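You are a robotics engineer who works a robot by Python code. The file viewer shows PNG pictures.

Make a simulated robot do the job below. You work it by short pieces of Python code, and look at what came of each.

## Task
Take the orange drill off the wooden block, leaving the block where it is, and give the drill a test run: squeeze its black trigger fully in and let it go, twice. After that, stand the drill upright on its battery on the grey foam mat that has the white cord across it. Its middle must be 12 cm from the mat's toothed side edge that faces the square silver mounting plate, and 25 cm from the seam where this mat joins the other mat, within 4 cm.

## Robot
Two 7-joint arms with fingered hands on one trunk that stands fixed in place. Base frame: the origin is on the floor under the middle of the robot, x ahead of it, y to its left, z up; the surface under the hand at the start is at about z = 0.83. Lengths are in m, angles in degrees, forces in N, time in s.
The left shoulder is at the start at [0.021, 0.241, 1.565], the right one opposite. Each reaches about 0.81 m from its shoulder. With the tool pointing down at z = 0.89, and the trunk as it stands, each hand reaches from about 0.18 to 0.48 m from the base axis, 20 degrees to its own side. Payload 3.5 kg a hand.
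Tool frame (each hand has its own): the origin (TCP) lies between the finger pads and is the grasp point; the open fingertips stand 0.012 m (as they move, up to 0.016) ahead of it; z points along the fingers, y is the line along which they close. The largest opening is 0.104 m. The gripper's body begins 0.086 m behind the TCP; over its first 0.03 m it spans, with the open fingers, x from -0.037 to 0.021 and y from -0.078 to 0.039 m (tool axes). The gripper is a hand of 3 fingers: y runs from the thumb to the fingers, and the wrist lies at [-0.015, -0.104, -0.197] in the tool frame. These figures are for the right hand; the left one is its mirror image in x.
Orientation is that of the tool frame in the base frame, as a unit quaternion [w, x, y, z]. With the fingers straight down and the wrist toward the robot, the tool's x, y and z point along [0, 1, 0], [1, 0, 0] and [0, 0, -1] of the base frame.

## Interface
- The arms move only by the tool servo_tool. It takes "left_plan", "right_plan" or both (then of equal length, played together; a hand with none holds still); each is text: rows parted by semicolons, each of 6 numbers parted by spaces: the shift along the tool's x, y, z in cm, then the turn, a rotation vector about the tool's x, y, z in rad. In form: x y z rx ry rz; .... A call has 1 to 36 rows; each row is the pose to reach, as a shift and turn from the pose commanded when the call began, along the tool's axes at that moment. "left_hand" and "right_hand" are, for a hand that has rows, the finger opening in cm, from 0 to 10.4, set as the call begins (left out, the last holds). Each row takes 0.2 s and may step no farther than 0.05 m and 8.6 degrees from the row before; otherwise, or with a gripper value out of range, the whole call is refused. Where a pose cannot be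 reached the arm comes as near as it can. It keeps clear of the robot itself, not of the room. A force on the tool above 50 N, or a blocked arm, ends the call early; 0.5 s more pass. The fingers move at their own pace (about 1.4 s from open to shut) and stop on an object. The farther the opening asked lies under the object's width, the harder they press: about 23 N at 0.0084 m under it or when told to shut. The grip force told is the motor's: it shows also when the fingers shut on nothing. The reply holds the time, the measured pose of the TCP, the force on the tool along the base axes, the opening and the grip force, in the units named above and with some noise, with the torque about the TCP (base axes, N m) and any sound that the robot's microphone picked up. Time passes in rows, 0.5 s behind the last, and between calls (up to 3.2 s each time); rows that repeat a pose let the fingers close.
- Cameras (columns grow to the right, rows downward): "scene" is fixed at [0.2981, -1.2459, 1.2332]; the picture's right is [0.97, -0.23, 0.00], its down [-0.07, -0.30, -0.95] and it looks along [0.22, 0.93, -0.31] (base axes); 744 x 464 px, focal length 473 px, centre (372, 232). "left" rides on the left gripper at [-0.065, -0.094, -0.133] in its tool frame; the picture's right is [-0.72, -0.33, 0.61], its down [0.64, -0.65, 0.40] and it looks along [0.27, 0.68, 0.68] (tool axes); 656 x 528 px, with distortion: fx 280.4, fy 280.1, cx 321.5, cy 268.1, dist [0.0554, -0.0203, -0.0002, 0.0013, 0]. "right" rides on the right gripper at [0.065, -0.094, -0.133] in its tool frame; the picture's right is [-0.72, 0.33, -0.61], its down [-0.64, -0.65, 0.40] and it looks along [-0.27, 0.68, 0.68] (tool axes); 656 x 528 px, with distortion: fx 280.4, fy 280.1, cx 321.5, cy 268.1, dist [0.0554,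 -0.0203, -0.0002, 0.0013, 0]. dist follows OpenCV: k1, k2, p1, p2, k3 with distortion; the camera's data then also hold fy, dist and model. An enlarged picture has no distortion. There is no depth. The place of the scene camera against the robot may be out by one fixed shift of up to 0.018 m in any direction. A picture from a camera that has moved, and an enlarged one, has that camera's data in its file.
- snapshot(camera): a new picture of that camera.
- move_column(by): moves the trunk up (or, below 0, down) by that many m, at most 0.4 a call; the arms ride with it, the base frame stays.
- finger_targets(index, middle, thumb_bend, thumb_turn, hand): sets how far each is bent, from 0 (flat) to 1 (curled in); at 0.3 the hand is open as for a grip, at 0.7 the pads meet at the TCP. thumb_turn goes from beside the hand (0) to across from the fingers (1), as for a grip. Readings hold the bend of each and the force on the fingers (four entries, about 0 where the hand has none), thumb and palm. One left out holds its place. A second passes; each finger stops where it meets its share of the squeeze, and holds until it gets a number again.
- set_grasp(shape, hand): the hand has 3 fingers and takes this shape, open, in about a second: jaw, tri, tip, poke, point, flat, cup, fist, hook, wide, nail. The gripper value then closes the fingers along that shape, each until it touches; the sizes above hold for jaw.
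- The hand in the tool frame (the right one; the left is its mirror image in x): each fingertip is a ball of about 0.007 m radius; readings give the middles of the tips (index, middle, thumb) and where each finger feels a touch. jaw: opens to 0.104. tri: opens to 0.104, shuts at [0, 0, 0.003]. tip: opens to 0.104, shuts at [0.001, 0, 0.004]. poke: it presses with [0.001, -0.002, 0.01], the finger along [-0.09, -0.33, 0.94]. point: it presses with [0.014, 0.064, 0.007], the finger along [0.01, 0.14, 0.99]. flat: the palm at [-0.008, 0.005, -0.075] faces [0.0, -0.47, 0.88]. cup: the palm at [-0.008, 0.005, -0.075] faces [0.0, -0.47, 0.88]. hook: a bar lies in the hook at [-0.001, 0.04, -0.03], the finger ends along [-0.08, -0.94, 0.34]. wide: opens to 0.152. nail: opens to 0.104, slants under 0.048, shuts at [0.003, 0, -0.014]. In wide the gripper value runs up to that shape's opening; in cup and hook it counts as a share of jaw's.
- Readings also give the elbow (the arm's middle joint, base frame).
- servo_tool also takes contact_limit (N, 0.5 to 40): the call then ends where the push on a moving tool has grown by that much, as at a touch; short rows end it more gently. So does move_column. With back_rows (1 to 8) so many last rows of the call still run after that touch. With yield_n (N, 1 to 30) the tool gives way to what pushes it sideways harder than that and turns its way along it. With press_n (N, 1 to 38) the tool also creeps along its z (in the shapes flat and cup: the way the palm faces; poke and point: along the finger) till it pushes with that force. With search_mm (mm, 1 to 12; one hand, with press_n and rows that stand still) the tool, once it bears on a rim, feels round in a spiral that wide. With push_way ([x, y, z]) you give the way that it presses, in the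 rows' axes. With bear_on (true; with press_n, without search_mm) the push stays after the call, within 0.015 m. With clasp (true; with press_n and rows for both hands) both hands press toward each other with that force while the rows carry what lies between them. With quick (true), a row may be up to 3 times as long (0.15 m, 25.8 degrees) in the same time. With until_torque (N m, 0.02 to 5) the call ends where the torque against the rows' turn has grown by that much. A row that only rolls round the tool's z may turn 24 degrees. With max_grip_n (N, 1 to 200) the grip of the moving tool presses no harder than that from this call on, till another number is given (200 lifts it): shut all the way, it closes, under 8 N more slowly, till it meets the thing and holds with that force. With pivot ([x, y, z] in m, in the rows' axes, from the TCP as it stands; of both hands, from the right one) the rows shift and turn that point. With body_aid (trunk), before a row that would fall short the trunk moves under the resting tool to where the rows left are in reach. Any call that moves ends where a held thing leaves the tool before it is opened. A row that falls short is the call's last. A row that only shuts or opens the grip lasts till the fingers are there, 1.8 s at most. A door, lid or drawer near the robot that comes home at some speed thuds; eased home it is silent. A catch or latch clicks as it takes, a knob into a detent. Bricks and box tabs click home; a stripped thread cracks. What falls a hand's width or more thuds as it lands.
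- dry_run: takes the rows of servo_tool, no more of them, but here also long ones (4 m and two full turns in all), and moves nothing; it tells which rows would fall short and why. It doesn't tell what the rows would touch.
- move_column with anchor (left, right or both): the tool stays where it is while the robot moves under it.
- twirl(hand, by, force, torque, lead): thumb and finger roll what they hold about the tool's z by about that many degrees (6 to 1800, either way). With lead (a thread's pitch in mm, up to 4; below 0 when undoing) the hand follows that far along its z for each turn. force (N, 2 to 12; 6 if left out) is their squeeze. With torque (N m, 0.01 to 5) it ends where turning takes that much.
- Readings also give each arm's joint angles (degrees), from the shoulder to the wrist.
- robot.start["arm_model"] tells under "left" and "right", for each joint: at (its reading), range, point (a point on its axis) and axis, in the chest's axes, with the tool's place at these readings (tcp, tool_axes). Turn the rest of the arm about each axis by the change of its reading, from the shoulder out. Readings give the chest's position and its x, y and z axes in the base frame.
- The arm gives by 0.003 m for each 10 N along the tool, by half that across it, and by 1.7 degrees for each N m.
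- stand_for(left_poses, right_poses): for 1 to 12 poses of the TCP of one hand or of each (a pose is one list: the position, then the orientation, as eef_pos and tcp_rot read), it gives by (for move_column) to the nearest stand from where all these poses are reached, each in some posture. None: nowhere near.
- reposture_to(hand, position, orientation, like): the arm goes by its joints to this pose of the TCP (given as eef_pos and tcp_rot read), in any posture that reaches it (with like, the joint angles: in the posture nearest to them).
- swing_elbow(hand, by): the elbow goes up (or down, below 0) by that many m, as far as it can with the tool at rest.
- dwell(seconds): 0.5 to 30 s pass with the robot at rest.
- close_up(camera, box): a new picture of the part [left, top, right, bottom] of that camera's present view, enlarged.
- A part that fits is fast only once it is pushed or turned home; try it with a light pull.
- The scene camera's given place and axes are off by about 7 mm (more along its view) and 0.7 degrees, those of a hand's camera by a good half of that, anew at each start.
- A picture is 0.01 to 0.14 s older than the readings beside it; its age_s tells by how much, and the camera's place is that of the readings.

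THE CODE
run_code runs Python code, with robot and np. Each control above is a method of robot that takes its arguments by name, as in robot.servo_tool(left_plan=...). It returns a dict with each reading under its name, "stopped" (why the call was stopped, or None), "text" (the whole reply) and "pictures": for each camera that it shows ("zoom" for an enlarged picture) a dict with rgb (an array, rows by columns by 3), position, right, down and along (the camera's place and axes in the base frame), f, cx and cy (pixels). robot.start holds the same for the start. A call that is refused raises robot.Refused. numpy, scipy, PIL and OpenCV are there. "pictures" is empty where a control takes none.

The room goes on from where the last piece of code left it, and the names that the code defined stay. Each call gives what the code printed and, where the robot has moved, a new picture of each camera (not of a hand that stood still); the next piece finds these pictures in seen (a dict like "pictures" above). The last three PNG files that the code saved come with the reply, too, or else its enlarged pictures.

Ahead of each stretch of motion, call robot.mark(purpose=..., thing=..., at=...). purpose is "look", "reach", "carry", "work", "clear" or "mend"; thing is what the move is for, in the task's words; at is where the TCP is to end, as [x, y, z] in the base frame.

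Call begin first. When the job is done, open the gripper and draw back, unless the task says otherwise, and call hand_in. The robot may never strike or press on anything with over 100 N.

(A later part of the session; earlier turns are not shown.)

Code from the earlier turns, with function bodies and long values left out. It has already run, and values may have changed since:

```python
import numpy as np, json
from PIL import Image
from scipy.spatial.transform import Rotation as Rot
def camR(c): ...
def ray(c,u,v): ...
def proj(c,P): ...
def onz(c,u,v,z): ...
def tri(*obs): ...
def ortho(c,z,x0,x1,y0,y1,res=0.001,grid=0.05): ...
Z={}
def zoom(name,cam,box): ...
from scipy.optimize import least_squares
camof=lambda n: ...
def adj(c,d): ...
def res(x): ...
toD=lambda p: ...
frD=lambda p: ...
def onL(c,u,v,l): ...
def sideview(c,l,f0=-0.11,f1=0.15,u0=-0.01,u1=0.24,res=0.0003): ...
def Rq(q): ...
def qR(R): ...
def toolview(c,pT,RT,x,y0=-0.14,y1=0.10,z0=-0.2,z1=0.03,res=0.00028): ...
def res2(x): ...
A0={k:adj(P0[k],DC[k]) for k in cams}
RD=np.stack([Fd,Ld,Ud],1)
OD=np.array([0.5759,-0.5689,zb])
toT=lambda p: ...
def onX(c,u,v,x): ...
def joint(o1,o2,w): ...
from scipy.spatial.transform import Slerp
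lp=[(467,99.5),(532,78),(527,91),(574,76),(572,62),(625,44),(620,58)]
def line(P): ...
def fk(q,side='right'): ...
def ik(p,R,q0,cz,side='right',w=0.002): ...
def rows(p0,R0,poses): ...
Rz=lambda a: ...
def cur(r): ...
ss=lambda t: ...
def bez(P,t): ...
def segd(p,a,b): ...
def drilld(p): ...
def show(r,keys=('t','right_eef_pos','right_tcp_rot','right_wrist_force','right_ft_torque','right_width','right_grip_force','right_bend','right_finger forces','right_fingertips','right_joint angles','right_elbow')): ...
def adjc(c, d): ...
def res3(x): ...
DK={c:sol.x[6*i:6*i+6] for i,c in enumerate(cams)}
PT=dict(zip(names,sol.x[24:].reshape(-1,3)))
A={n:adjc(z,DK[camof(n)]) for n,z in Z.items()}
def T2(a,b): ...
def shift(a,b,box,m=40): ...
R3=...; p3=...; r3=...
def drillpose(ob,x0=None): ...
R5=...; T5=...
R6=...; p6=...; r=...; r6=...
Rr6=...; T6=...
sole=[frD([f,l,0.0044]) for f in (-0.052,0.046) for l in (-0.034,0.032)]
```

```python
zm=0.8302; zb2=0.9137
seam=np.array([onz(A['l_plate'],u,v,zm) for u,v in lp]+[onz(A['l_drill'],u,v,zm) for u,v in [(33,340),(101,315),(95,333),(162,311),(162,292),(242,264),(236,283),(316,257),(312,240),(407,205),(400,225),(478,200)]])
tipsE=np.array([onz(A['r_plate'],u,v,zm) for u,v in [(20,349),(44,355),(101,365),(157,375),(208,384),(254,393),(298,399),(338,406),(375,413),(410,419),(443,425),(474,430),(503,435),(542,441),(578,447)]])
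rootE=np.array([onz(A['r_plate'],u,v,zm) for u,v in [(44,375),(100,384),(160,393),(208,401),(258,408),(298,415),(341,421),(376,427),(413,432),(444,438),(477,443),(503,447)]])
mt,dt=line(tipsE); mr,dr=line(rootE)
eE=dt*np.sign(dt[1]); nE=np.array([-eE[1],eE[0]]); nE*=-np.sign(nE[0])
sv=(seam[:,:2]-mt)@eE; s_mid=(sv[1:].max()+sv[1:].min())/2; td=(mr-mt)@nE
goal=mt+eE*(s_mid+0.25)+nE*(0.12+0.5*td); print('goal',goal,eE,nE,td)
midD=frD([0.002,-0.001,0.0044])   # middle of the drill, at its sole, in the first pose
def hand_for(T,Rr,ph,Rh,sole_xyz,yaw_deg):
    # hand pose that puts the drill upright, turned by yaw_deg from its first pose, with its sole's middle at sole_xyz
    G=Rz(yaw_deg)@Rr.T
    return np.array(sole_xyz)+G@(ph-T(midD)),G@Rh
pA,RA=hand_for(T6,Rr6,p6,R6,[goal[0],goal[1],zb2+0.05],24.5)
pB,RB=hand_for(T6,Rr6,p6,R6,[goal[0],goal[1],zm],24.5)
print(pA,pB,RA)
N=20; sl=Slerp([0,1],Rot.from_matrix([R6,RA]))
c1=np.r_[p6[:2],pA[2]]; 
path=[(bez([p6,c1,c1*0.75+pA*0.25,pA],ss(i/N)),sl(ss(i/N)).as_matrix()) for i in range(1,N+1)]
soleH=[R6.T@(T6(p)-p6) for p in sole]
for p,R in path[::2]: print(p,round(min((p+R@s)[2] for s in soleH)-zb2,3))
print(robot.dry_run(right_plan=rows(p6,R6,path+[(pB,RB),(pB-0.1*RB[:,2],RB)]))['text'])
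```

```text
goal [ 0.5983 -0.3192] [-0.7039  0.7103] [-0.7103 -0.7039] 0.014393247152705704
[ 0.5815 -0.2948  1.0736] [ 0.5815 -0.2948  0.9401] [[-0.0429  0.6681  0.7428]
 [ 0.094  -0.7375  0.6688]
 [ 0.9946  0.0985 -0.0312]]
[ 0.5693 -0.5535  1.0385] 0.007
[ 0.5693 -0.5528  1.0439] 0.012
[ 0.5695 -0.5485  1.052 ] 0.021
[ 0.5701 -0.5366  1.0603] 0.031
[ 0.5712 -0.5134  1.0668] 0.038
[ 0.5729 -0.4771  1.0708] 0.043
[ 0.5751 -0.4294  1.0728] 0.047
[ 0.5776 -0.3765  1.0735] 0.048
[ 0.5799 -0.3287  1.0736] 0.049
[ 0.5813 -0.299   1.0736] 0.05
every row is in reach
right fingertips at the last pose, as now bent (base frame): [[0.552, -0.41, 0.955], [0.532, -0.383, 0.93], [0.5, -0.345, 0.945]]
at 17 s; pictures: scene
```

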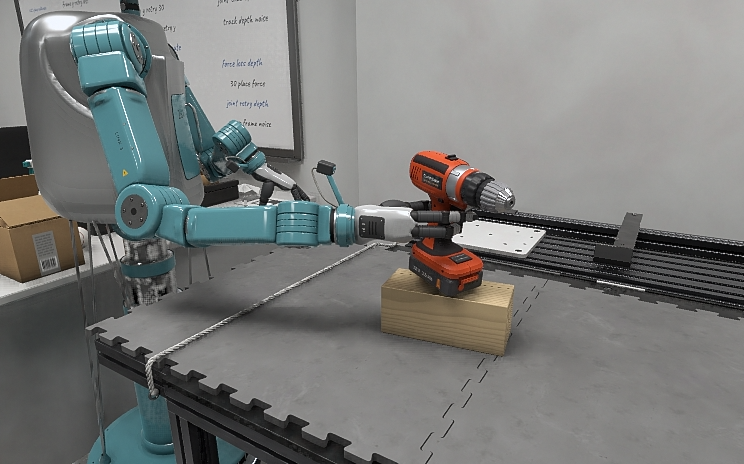

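```python
cp=np.array(r6['chest position']); cR=np.array(r6['chest axes']).T
print(cR, cp+cR@fk(np.array(r6['right_joint angles']))[0], p6)
def ik2(p,R,q0):
    return ik(cR.T@(p-cp),cR.T@R,q0,0.0)
def mkcarry(yawd):
    pA,RA=hand_for(T6,Rr6,p6,R6,[goal[0],goal[1],zb2+0.05],yawd); pB,RB=hand_for(T6,Rr6,p6,R6,[goal[0],goal[1],zm],yawd)
    sl=Slerp([0,1],Rot.from_matrix([R6,RA])); c1=np.r_[p6[:2],pA[2]]
    return [(bez([p6,c1,c1*0.75+pA*0.25,pA],ss(i/N)),Slerp([0,1],Rot.from_matrix([R6,RA]))(bez([0,0.12,0.3,1.0],ss(i/N))).as_matrix()) for i in range(1,N+1)],pA,RA,pB,RB
for yawd in (24.5,40,50):
    path,pA,RA,pB,RB=mkcarry(yawd); q=np.array(r6['right_joint angles']); print(yawd)
    P=path+[(pA+(pB-pA)*t,RB) for t in np.linspace(0.125,1,8)]+[(pB-t*RB[:,2],RB) for t in (0.025,0.05,0.075,0.1)]
    for i,(p,R) in enumerate(P):
        q,er=ik2(p,R,q)
        if i%4==3: print('  ',q.round(0),round(er,3))
    print(robot.dry_run(right_plan=rows(p6,R6,P))['text'].split('\n')[0])
```

```text
[[ 0.9973  0.      0.0734]
 [ 0.      1.     -0.0006]
 [-0.0734  0.0006  0.9973]] [ 0.5693 -0.554   1.037 ] [ 0.5693 -0.5535  1.0377]
24.5
   [ 13.  24.  29.  79.  78. -17.  30.] 0.0
   [ 12.  22.  29.  85.  71. -20.  36.] 0.0
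   [ 11.  17.  26.  93.  63. -23.  40.] 0.0
   [  9.  10.  20. 101.  57. -25.  40.] 0.0
   [ 10.   7.  15. 103.  55. -26.  39.] 0.0
   [  7.  11.   9.  91.  88. -14.   8.] 0.003
   [ 12.  -0.  22.  75. 106. -29. -26.] 0.001
   [  0.   6.  28.  84. 110. -35. -20.] 0.0
every row is in reach
40
   [ 13.  24.  28.  79.  80. -17.  28.] 0.0
   [ 11.  25.  27.  83.  80. -20.  30.] 0.0
   [ 10.  24.  24.  89.  83. -25.  27.] 0.0
   [ 10.  21.  17.  93.  87. -31.  22.] 0.0
   [ 12.  20.  12.  93.  89. -34.  19.] 0.0
   [ 13.  14.  17.  81.  99. -39.  -3.] 0.0
   [ 17.   9.  22.  64. 107. -46. -23.] 0.0
   [ 12.  17.  28.  64. 112. -55. -21.] 0.0
every row is in reach
50
   [ 13.  24.  28.  79.  82. -17.  27.] 0.0
   [ 12.  26.  28.  81.  85. -22.  26.] 0.0
   [ 11.  25.  25.  85.  92. -31.  19.] 0.0
   [ 14.  23.  19.  85.  97. -42.  12.] 0.0
   [ 17.  22.  14.  84.  99. -47.   9.] 0.0
   [ 19.  18.  17.  71. 105. -52.  -7.] 0.0
   [ 24.  15.  20.  51. 109. -59. -25.] 0.0
   [ 25.  26.  24.  40. 113. -70. -27.] 0.0
every row is in reach
at 17 s; pictures: scene
```

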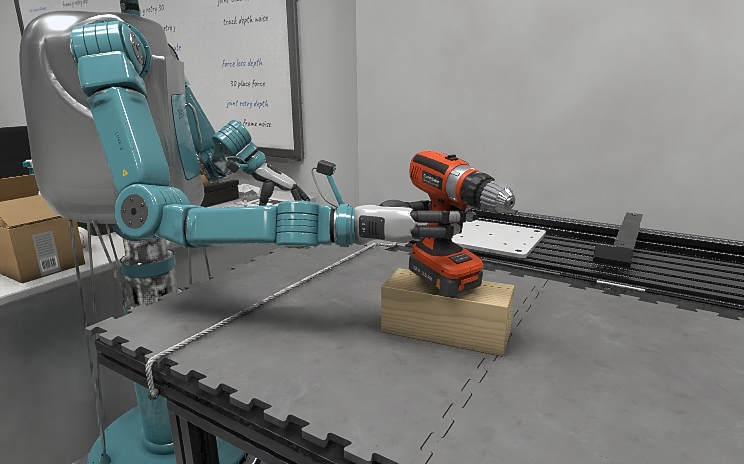

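```python
YAW=30
path,pA,RA,pB,RB=mkcarry(YAW)
robot.mark(purpose='carry',thing='orange drill',at=[float(a) for a in pA])
r=robot.servo_tool(right_plan=rows(p6,R6,path))
show(r); r7=r; p7,R7=cur(r); print(p7-pA,np.degrees(Rot.from_matrix(RA.T@R7).as_rotvec()))
zoom('r7_handle','right',[245,215,385,327])
u,v=proj(A0['scene'],pA)[0]; sbox=[int(u-85),int(v-60),int(u+95),int(v+75)]
zoom('s7_all','scene',sbox); zoom('r7_all','right',[200,180,490,480])
```

```text
t: 21.3
right_eef_pos: [0.5809, -0.2972, 1.0725]
right_tcp_rot: [-0.248, 0.642, 0.324, 0.649]
right_wrist_force: [0.1, 0.1, -9.4]
right_ft_torque: [0.19, 0.12, -0.01]
right_width: 0.0685
right_grip_force: 12.3
right_shape: fingers
right_bend: [0.26, 0.52, 0.68, 0.98]
right_finger forces: [0.0, 14.4, 0.0, 0.0, 9.6, 0.0]
right_fingertips: [[0.0073, 0.0658, 0.0007], [-0.0131, 0.0311, 0.0044], [0.0054, -0.0172, 0.0055]]
right_touch: [-, [-0.0128, 0.0267, 0.0018], [0.0037, -0.0131, 0.0009]]
right_joint angles: [9.3, 15.8, 10.9, 99.3, 68.5, -24.0, 33.7]
right_elbow: [0.0986, -0.3265, 1.0]
right joints allow a turn about the tool's z of: [190.0, 0.0]
trunk travel left (down, up): [-0.379, 0.375]
chest position: [0.0273, -0.0005, 1.2854]
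stopped None
[ 0.0017 -0.0007 -0.0011] [ 0.2111 -0.1646 -0.2151]
at 21 s; pictures: scene, right, 076_zoom.png, 077_zoom.png, 078_zoom.png
```

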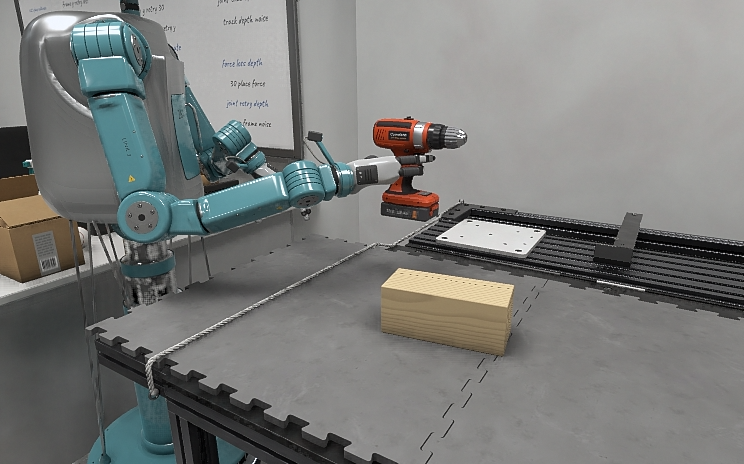

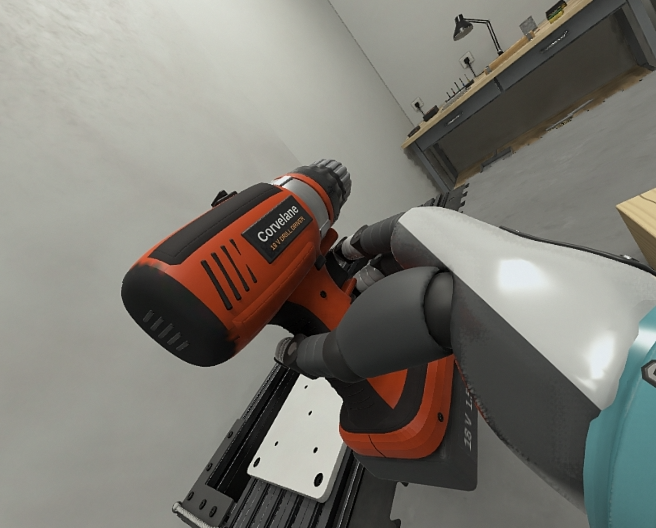

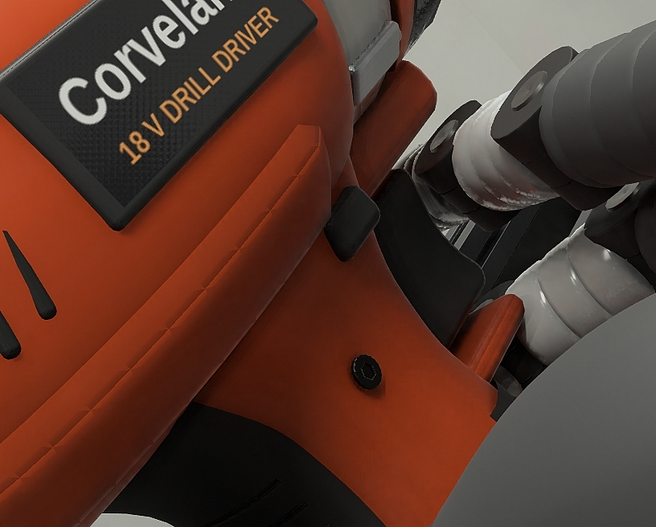

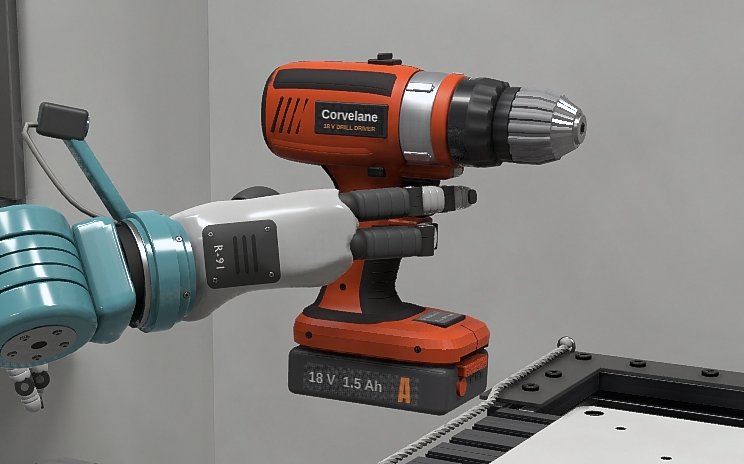

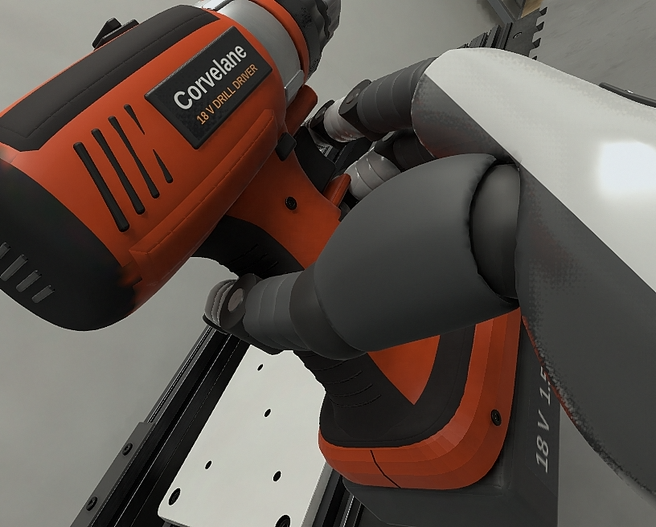

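```python
robot.mark(purpose='work',thing='black trigger',at=[float(a) for a in p7])
r=robot.finger_targets(index=0.46,hand='right')
show(r); r8=r
zoom('r8_handle','right',[245,215,385,327])
zoom('s8_all','scene',sbox)
zoom('s8_trig','scene',[350,112,474,189])
```

```text
t: 22.2
right_eef_pos: [0.5807, -0.2972, 1.0724]
right_tcp_rot: [-0.248, 0.642, 0.324, 0.649]
right_wrist_force: [-0.7, 0.4, -8.9]
right_mean force: [-0.24, -0.14, -8.89]
right_ft_torque: [0.18, 0.15, 0.0]
right_width: 0.0529
right_grip_force: 15.4
right_shape: fingers
right_bend: [0.38, 0.54, 0.67, 0.98]
right_finger forces: [6.4, 12.5, 0.0, 0.0, 12.2, 0.1]
right_fingertips: [[0.0063, 0.0482, 0.0056], [-0.0129, 0.0288, 0.0042], [0.0053, -0.02, 0.0061]]
right_touch: [[0.0093, 0.0421, -0.0114], [-0.0114, 0.0251, 0.0026], [0.0039, -0.0159, 0.0026]]
right_joint angles: [9.2, 15.8, 10.9, 99.3, 68.7, -24.0, 33.7]
right_elbow: [0.0986, -0.3265, 1.0]
trunk travel left (down, up): [-0.379, 0.375]
chest position: [0.0274, -0.0004, 1.2854]
heard: click
stopped None
at 22 s; pictures: scene, right, 081_zoom.png, 082_zoom.png, 083_zoom.png
```

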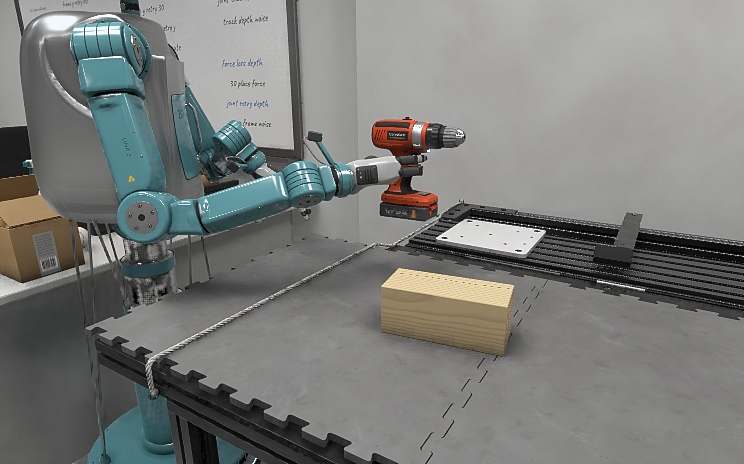

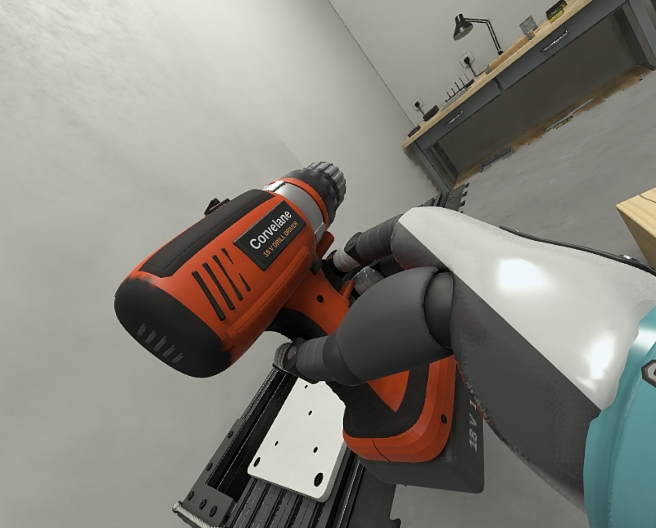

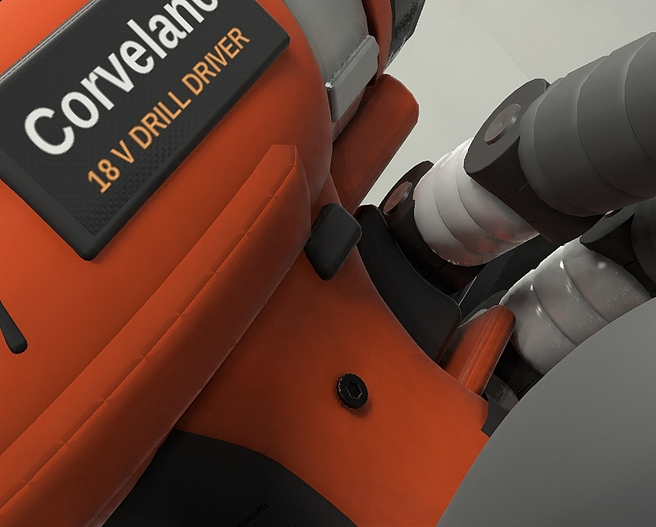

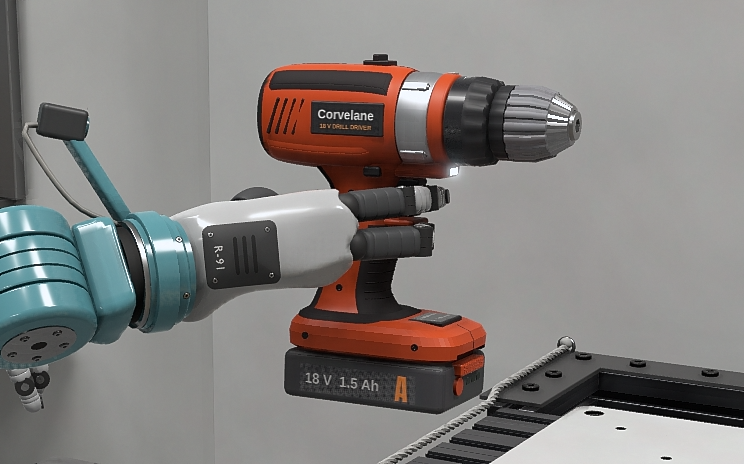

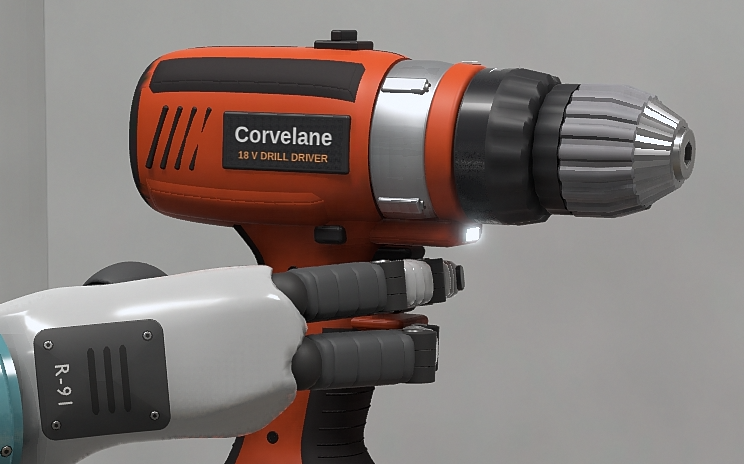

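```python
def rectify(name,pts,l=-0.008,f0=-0.02,f1=0.045,u0=0.10,u1=0.15,res=0.0001,init=None):
    c=adjc(Z[name],DK['right']); K=np.array([[c['f'],0,c['cx']],[0,c['f'],c['cy']],[0,0,1.]])
    obj=np.array([p for p,_ in pts]); img=np.array([q for _,q in pts],float)
    def f(x):
        q=obj@Rot.from_rotvec(x[3:]).as_matrix().T+x[:3]; return ((q@K.T)[:,:2]/q[:,2:]-img).ravel()
    c5=A['r4_handle']; Rc=camR(c5).T@RD; t=camR(c5).T@(OD-c5['position'])
    s=least_squares(f,np.r_[t,Rot.from_matrix(Rc).as_rotvec()])
    R=Rot.from_rotvec(s.x[3:]).as_matrix(); t=s.x[:3]
    cc=dict(c); Rw=RD@R.T; cc['right'],cc['down'],cc['along']=Rw.T; cc['position']=OD-Rw@t
    print(name,np.abs(s.fun).max().round(1))
    return cc
M=dict(screw=toD(PT['screw_u']),bf=toD(PT['lab_bf']),br=toD(PT['lab_br']),ledge=np.array([0.0147,-0.0132,0.1112]),guard=np.array([0.0314,-0.0131,0.1387]))
c7=rectify('r7_handle',[(M['screw'],(366.5,372)),(M['bf'],(318,27)),(M['br'],(116,230)),(M['ledge'],(516,303)),(M['guard'],(434,98))])
c8=rectify('r8_handle',[(M['screw'],(351.5,391)),(M['bf'],(290,42)),(M['br'],(89,260)),(M['ledge'],(507,314)),(M['guard'],(417,111))])
ims=[sideview(c,-0.008,-0.02,0.045,0.10,0.15,0.00011) for c in (c7,c8)]
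Image.fromarray((np.clip((np.hstack(ims)/255.)**0.6,0,1)*255).astype(np.uint8)).save('trig.png')
```

```text
r7_handle 3.7
r8_handle 3.2
at 22 s; pictures: trig.png
```

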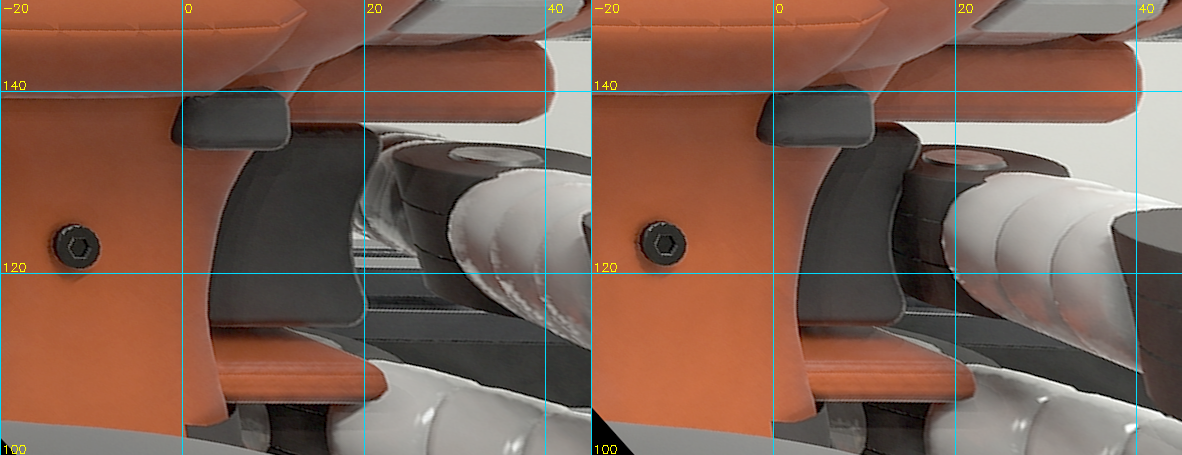

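```python
robot.mark(purpose='work',thing='black trigger',at=[float(a) for a in p7])
r=robot.finger_targets(index=0.62,hand='right')
show(r); r9=r
zoom('r9_handle','right',[245,215,385,327])
zoom('s9_trig','scene',[350,112,474,189])
```

```text
t: 23.3
right_eef_pos: [0.5807, -0.2972, 1.0724]
right_tcp_rot: [-0.248, 0.642, 0.324, 0.649]
right_wrist_force: [-0.2, 0.4, -9.2]
right_mean force: [0.09, -0.18, -9.07]
right_ft_torque: [0.18, 0.14, 0.01]
right_width: 0.0525
right_grip_force: 15.6
right_shape: fingers
right_bend: [0.39, 0.54, 0.67, 0.99]
right_finger forces: [5.8, 13.0, 0.1, 0.0, 11.8, 0.0]
right_fingertips: [[0.0072, 0.0468, 0.0035], [-0.0139, 0.0294, 0.004], [0.0053, -0.02, 0.0061]]
right_touch: [[0.008, 0.0426, 0.0028], [-0.0133, 0.0246, 0.0017], [0.0041, -0.0148, 0.0028]]
right_joint angles: [9.2, 15.8, 10.9, 99.3, 68.7, -24.0, 33.6]
right_elbow: [0.0986, -0.3265, 1.0]
trunk travel left (down, up): [-0.379, 0.375]
chest position: [0.0274, -0.0004, 1.2854]
stopped None
at 23 s; pictures: scene, 086_zoom.png, 087_zoom.png
```

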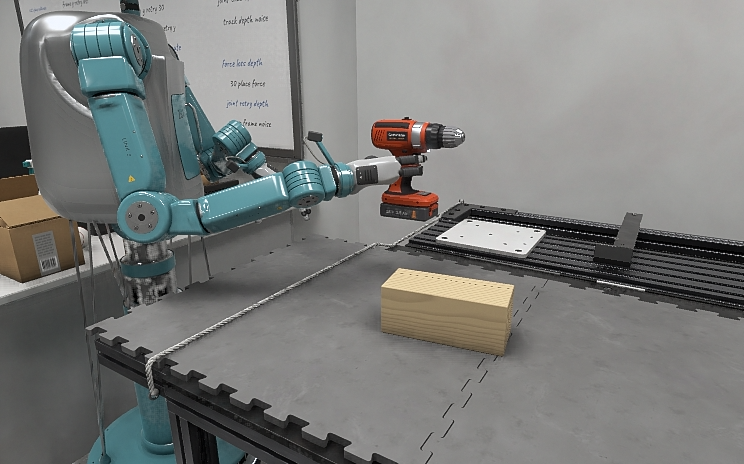

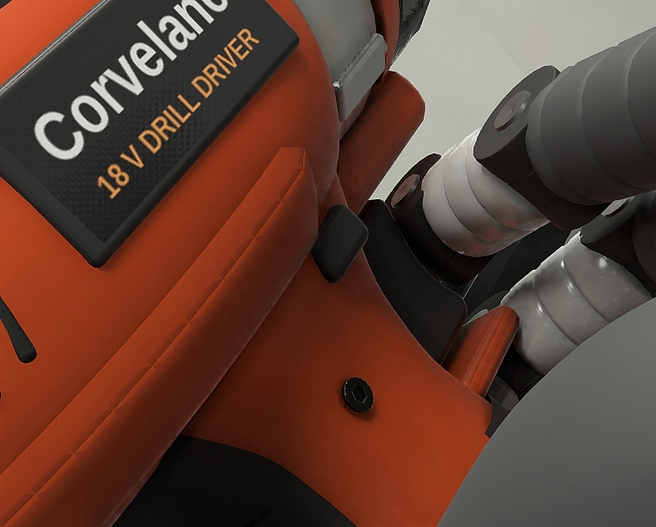

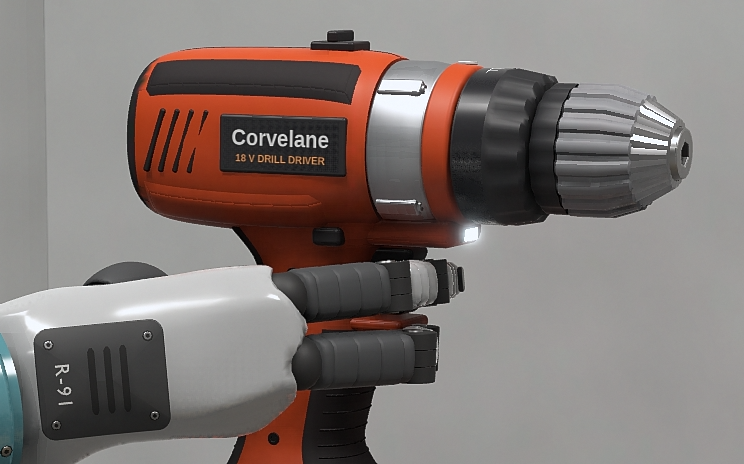

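```python
c9=rectify('r9_handle',[(M['screw'],(357.5,395)),(M['bf'],(300,41)),(M['br'],(96,267)),(M['ledge'],(511,315)),(M['guard'],(424,109))])
ims=[sideview(c,-0.008,-0.005,0.03,0.105,0.145,0.00008) for c in (c7,c8,c9)]
Image.fromarray((np.clip((np.hstack(ims)/255.)**0.55,0,1)*255).astype(np.uint8)).save('trig.png')
print(r9['text'][-300:])
```

```text
r9_handle 2.6
], [0.0041, -0.0148, 0.0028]]
right_joint angles: [9.2, 15.8, 10.9, 99.3, 68.7, -24.0, 33.6]
right_elbow: [0.0986, -0.3265, 1.0]
trunk travel left (down, up): [-0.379, 0.375]
chest position: [0.0274, -0.0004, 1.2854]
chest axes: [[0.9973, 0.0, -0.0734], [0.0, 1.0, 0.0004], [0.0734, -0.0004, 0.9973]]
at 23 s; pictures: trig.png
```

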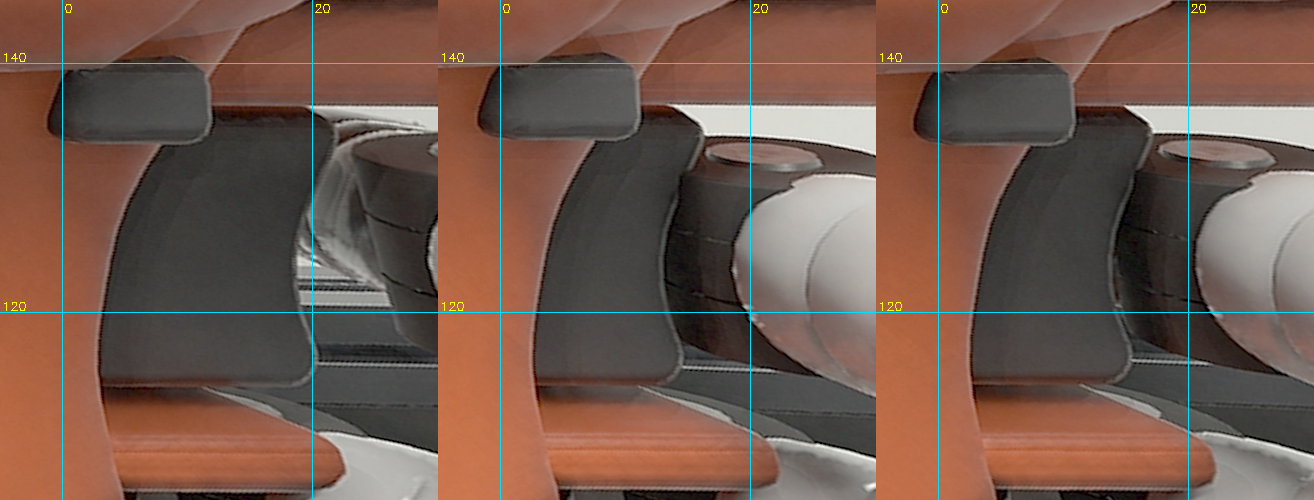

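```python
robot.mark(purpose='work',thing='black trigger',at=[float(a) for a in p7])
r=robot.finger_targets(middle=0.515,hand='right')
show(r); r10=r
zoom('r10_handle','right',[245,215,385,327])
zoom('s10_trig','scene',[350,112,474,189])
```

```text
t: 24.8
right_eef_pos: [0.5807, -0.2971, 1.0723]
right_tcp_rot: [-0.248, 0.642, 0.324, 0.649]
right_wrist_force: [-0.4, 0.8, -8.4]
right_mean force: [0.31, -0.05, -8.85]
right_ft_torque: [0.22, 0.16, 0.02]
right_width: 0.0506
right_grip_force: 12.2
right_shape: fingers
right_bend: [0.39, 0.5, 0.68, 0.99]
right_finger forces: [7.2, 6.4, 0.0, 0.0, 10.4, 0.0]
right_fingertips: [[0.0059, 0.0478, 0.0043], [-0.015, 0.0319, 0.0045], [0.0021, -0.0183, 0.0054]]
right_touch: [[0.007, 0.0432, 0.0017], [-0.0091, 0.0444, -0.0095], [0.0022, -0.0137, 0.0025]]
right_joint angles: [9.2, 15.8, 10.9, 99.3, 68.6, -24.0, 33.7]
right_elbow: [0.0986, -0.3265, 1.0]
trunk travel left (down, up): [-0.379, 0.375]
chest position: [0.0274, -0.0004, 1.2854]
stopped None
at 25 s; pictures: scene, 090_zoom.png, 091_zoom.png
```

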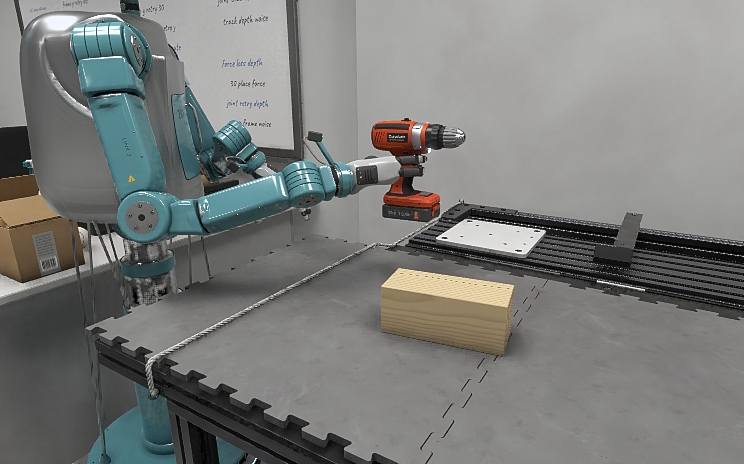

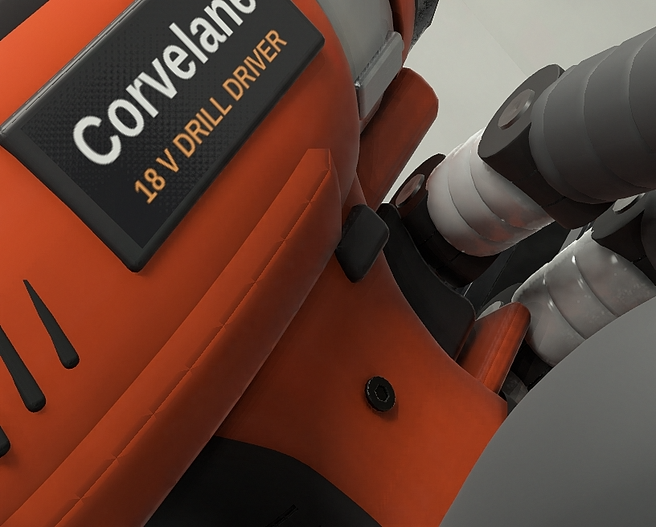

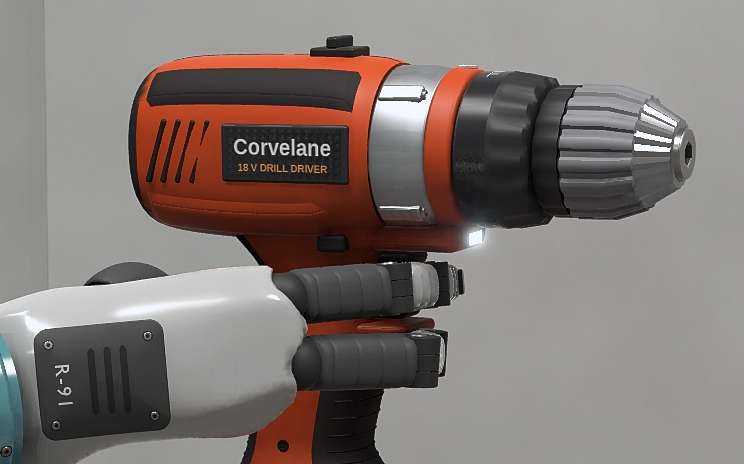

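```python
c10=rectify('r10_handle',[(M['screw'],(380,394)),(M['bf'],(326,43)),(M['br'],(135,272)),(M['ledge'],(521,312)),(M['guard'],(437,105))])
ims=[sideview(c,-0.008,-0.005,0.03,0.105,0.145,0.00008) for c in (c7,c8,c10)]
Image.fromarray((np.clip((np.hstack(ims)/255.)**0.55,0,1)*255).astype(np.uint8)).save('trig.png')
def inhand(c,r):
    # drill frame in the tool frame from a rectified camera
    p,R=cur(r); cam=adjc(Z['r10_handle'],DK['right']); 
    Rct=R.T@camR(cam); pct=R.T@(cam['position']-p)
    Rdt=Rct@camR(c).T@RD; pdt=pct+Rct@camR(c).T@(OD-c['position'])
    return pdt,Rdt
for c in (c7,c8,c9,c10):
    pdt,Rdt=inhand(c,r10); print((pdt+Rdt@[-0.018,0,0.11]).round(4),np.degrees(Rot.from_matrix(np.array([[0,0,1],[1,0,0],[0,1,0.]]).T@Rdt).as_rotvec()).round(1))
```

```text
r10_handle 2.7
[-0.005   0.0098 -0.0037] [2.7 6.1 0.2]
[-0.0052  0.0066 -0.0038] [0.9 5.  0.8]
[-0.0052  0.006  -0.0046] [2.1 4.8 0.1]
[-0.0069  0.0083 -0.0043] [3.9 3.9 0.1]
at 25 s; pictures: trig.png
```

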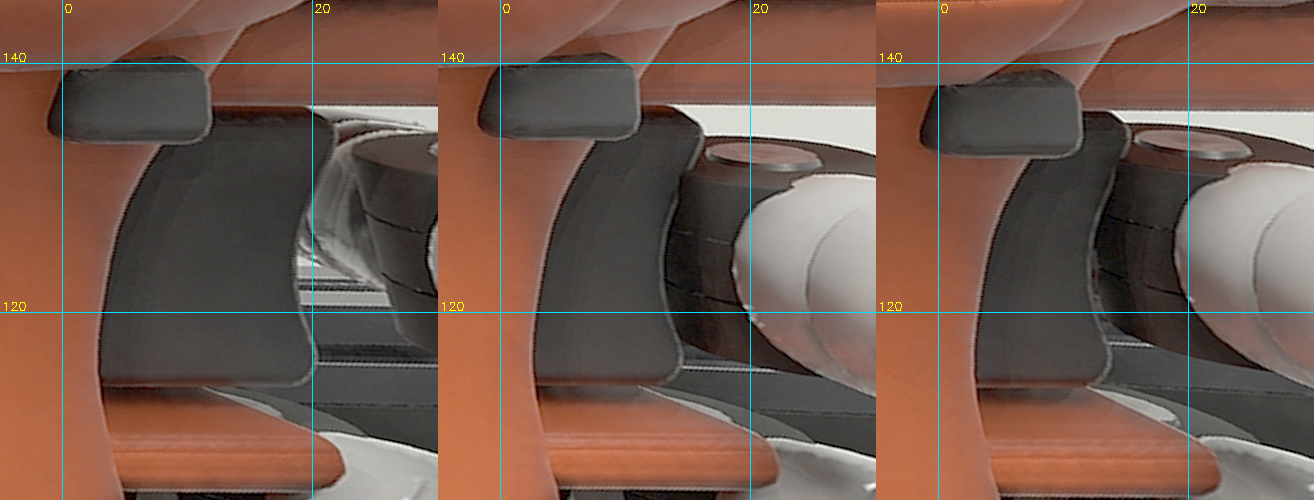

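```python
robot.mark(purpose='work',thing='black trigger',at=[float(a) for a in p7])
r=robot.finger_targets(middle=0.495,hand='right')
ks=('right_bend','right_finger forces','right_fingertips','right_touch','right_mean force')
print([r.get(k) for k in ks],r['stopped'],'heard' in r['text'])
if r['right_finger forces'][0]>6 and r['right_finger forces'][4]>7:
    r=robot.finger_targets(thumb_bend=0.79,hand='right')
    show(r)
r11=r
zoom('r11_handle','right',[245,215,385,327])
zoom('s11_trig','scene',[350,112,474,189])
```

```text
[[0.39, 0.47, 0.68, 1.0], [8.4, 1.5, 0.0, 0.0, 8.3, 0.1], [[0.0053, 0.0461, 0.0042], [-0.0168, 0.0374, 0.0038], [0.0022, -0.0161, 0.0047]], [[0.006, 0.0428, 0.0022], [-0.0107, 0.0424, -0.0023], [0.0014, -0.0127, 0.0006]], [-0.27, 0.01, -8.8]] None False
t: 26.8
right_eef_pos: [0.5807, -0.2972, 1.0723]
right_tcp_rot: [-0.248, 0.642, 0.324, 0.649]
right_wrist_force: [-1.2, 0.2, -9.6]
right_mean force: [0.06, 0.0, -8.69]
right_ft_torque: [0.23, 0.18, 0.0]
right_width: 0.0481
right_grip_force: 18.1
right_shape: fingers
right_bend: [0.39, 0.49, 0.68, 1.0]
right_finger forces: [7.6, 10.5, 0.0, 0.0, 16.4, 0.0]
right_fingertips: [[0.007, 0.0474, 0.003], [-0.0138, 0.0343, 0.0048], [0.0036, -0.0152, 0.0055]]
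right_touch: [[0.0081, 0.0428, 0.0019], [-0.0103, 0.0448, -0.0083], [0.0023, -0.0133, 0.0009]]
right_joint angles: [9.2, 15.8, 10.9, 99.3, 68.6, -24.0, 33.8]
right_elbow: [0.0986, -0.3265, 1.0]
trunk travel left (down, up): [-0.379, 0.375]
chest position: [0.0274, -0.0004, 1.2854]
stopped None
at 27 s; pictures: scene, right, 095_zoom.png, 096_zoom.png
```

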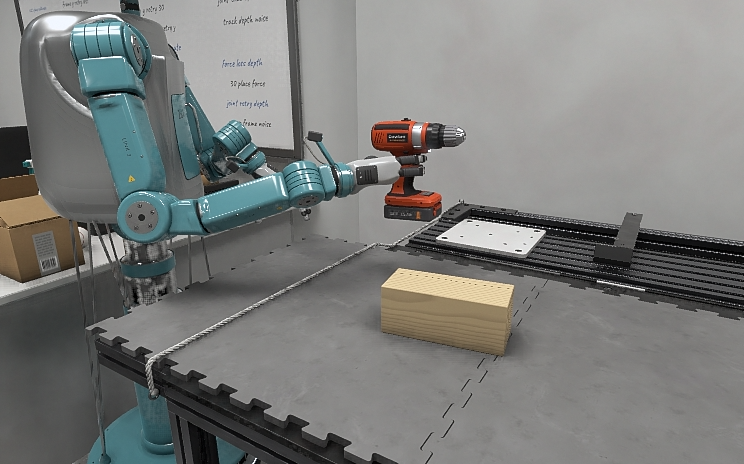

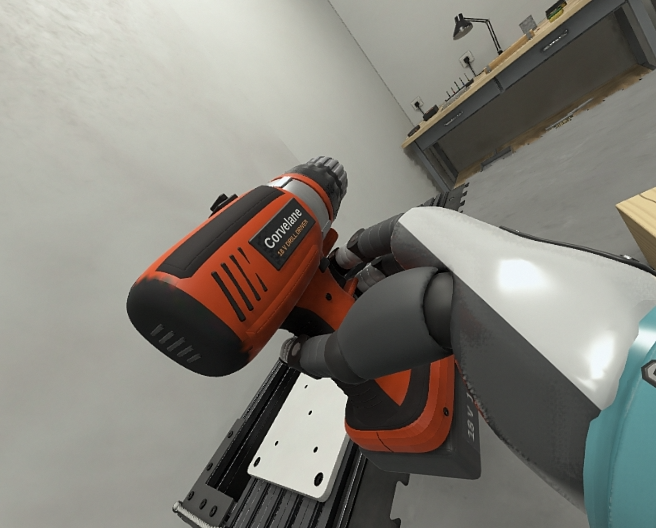

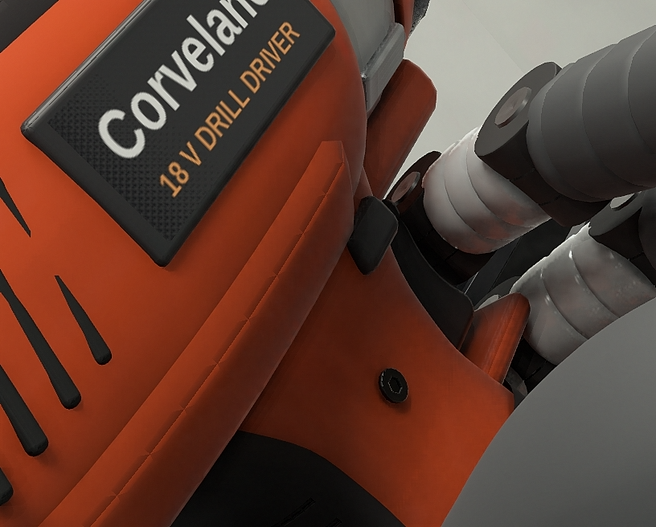

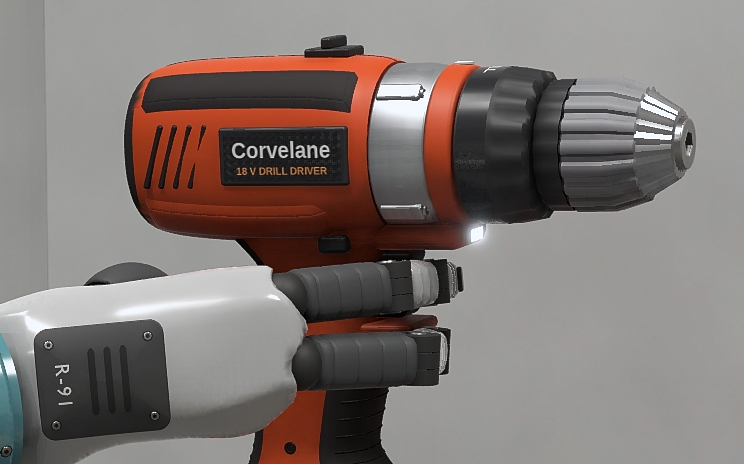

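```python
c11=rectify('r11_handle',[(M['screw'],(393.5,386)),(M['bf'],(337,35)),(M['br'],(165,267)),(M['ledge'],(520,303)),(M['guard'],(435,97))])
ims=[sideview(c,-0.008,-0.005,0.03,0.105,0.145,0.00008) for c in (c7,c10,c11)]
Image.fromarray((np.clip((np.hstack(ims)/255.)**0.55,0,1)*255).astype(np.uint8)).save('trig.png')
for c in (c7,c10,c11):
    pdt,Rdt=inhand(c,r10); print((pdt+Rdt@[-0.018,0,0.11]).round(4),np.degrees(Rot.from_matrix(np.array([[0,0,1],[1,0,0],[0,1,0.]]).T@Rdt).as_rotvec()).round(1))
    pdt,Rdt=inhand(c,r10)
for t in r11['right_touch']+r11['right_fingertips']: print(Rdt.T@(np.array(t)-pdt))
```

```text
r11_handle 2.5
[-0.005   0.0098 -0.0037] [2.7 6.1 0.2]
[-0.0069  0.0083 -0.0043] [3.9 3.9 0.1]
[-0.0069  0.0095 -0.005 ] [5.5 2.4 1.6]
[0.0148 0.0075 0.1257]
[ 0.0173 -0.0045  0.1085]
[-0.041   0.0074  0.1176]
[0.0195 0.0083 0.1247]
[0.0073 0.0085 0.1033]
[-0.0428  0.0121  0.1184]
at 27 s; pictures: trig.png
```

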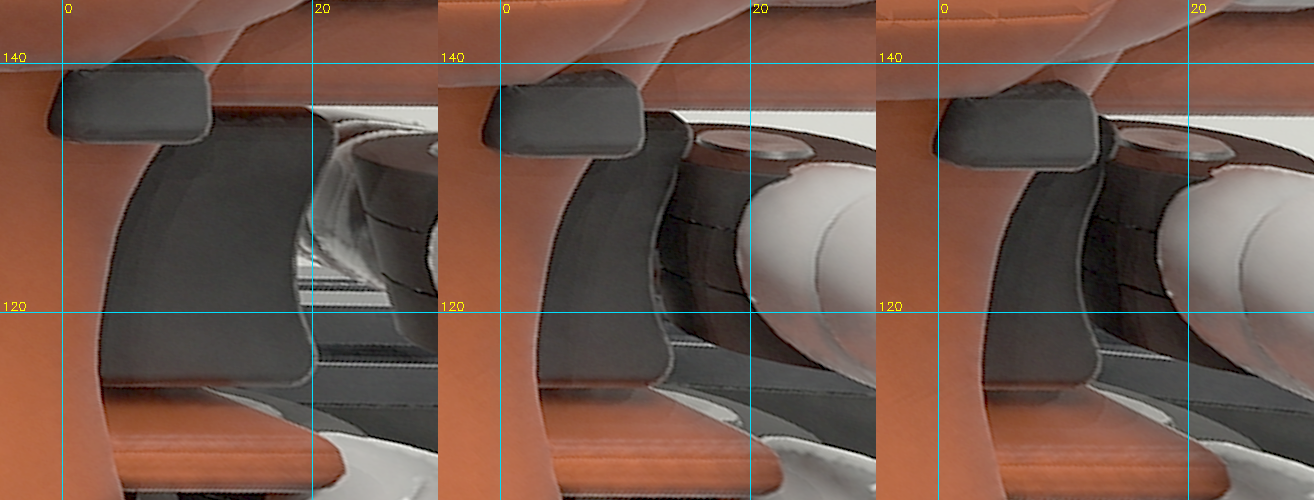

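```python
robot.mark(purpose='work',thing='black trigger',at=[float(a) for a in p7])
r=robot.finger_targets(middle=0.465,hand='right')
show(r); r12=r
zoom('r12_handle','right',[245,215,385,327])
zoom('s12_trig','scene',[350,112,474,189])
```

```text
t: 28.2
right_eef_pos: [0.5808, -0.2972, 1.0723]
right_tcp_rot: [-0.249, 0.642, 0.324, 0.649]
right_wrist_force: [-0.3, -0.7, -9.3]
right_mean force: [0.24, -0.14, -9.03]
right_ft_torque: [0.22, 0.17, 0.01]
right_width: 0.047
right_grip_force: 13.0
right_shape: fingers
right_bend: [0.38, 0.43, 0.71, 1.0]
right_finger forces: [10.1, 4.9, 0.0, 0.0, 11.7, 0.0]
right_fingertips: [[0.0075, 0.0492, 0.0036], [-0.0144, 0.0418, 0.0051], [0.0017, -0.0137, 0.0042]]
right_touch: [[0.0087, 0.0453, -0.0135], [-0.0088, 0.0448, -0.0001], [0.0022, -0.0106, -0.0006]]
right_joint angles: [9.2, 15.7, 11.0, 99.3, 68.5, -24.1, 33.9]
right_elbow: [0.0986, -0.3265, 1.0]
trunk travel left (down, up): [-0.379, 0.375]
chest position: [0.0274, -0.0004, 1.2854]
stopped None
at 28 s; pictures: scene, 099_zoom.png, 100_zoom.png
```

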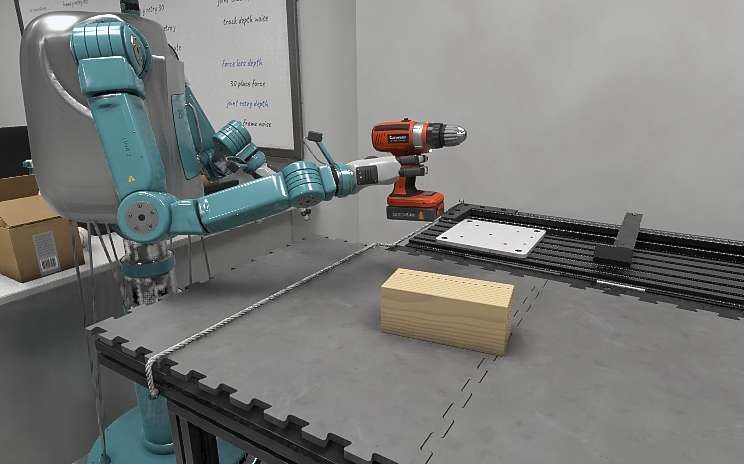

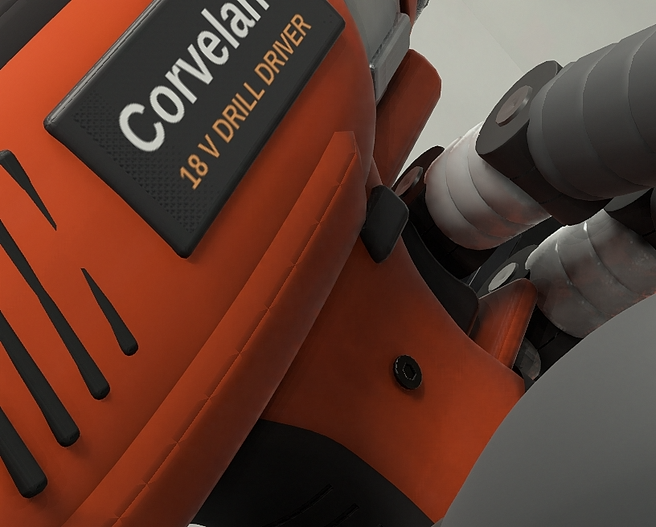

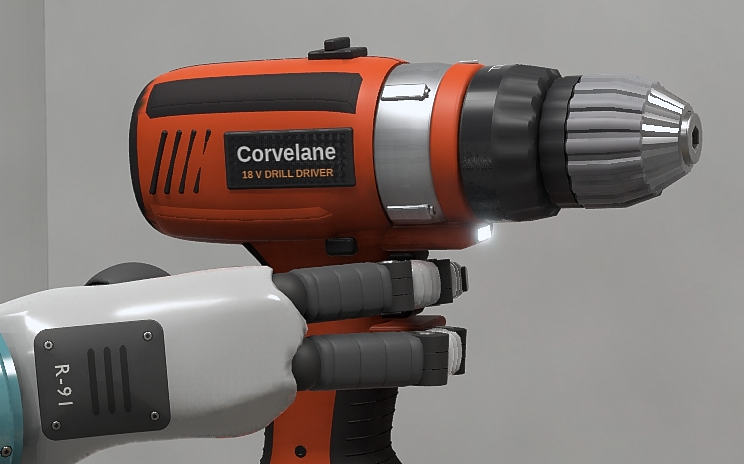

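```python
c12=rectify('r12_handle',[(M['screw'],(407,372)),(M['bf'],(346,24)),(M['br'],(187,259)),(M['ledge'],(529,288)),(M['guard'],(439,85))])
ims=[sideview(c,-0.008,-0.005,0.03,0.105,0.145,0.00008) for c in (c7,c11,c12)]
Image.fromarray((np.clip((np.hstack(ims)/255.)**0.55,0,1)*255).astype(np.uint8)).save('trig.png')
def rel(c,r):
    pdt,Rdt=inhand(c,r10); print((pdt+Rdt@[-0.018,0,0.11]).round(4),np.degrees(Rot.from_matrix(np.array([[0,0,1],[1,0,0],[0,1,0.]]).T@Rdt).as_rotvec()).round(1))
    for t in r['right_touch']+r['right_fingertips']:
        if t is not None and len(t)==3: print(Rdt.T@(np.array(t)-pdt))
    return pdt,Rdt
_=rel(c12,r12)
```

```text
r12_handle 2.7
[-0.0076  0.0122 -0.0059] [5.3 1.2 1.9]
[ 0.0145 -0.0071  0.1276]
[0.0148 0.0046 0.109 ]
[-0.0408  0.0069  0.1188]
[0.019  0.0096 0.125 ]
[0.0121 0.0094 0.1029]
[-0.0437  0.0118  0.1177]
at 28 s; pictures: trig.png
```

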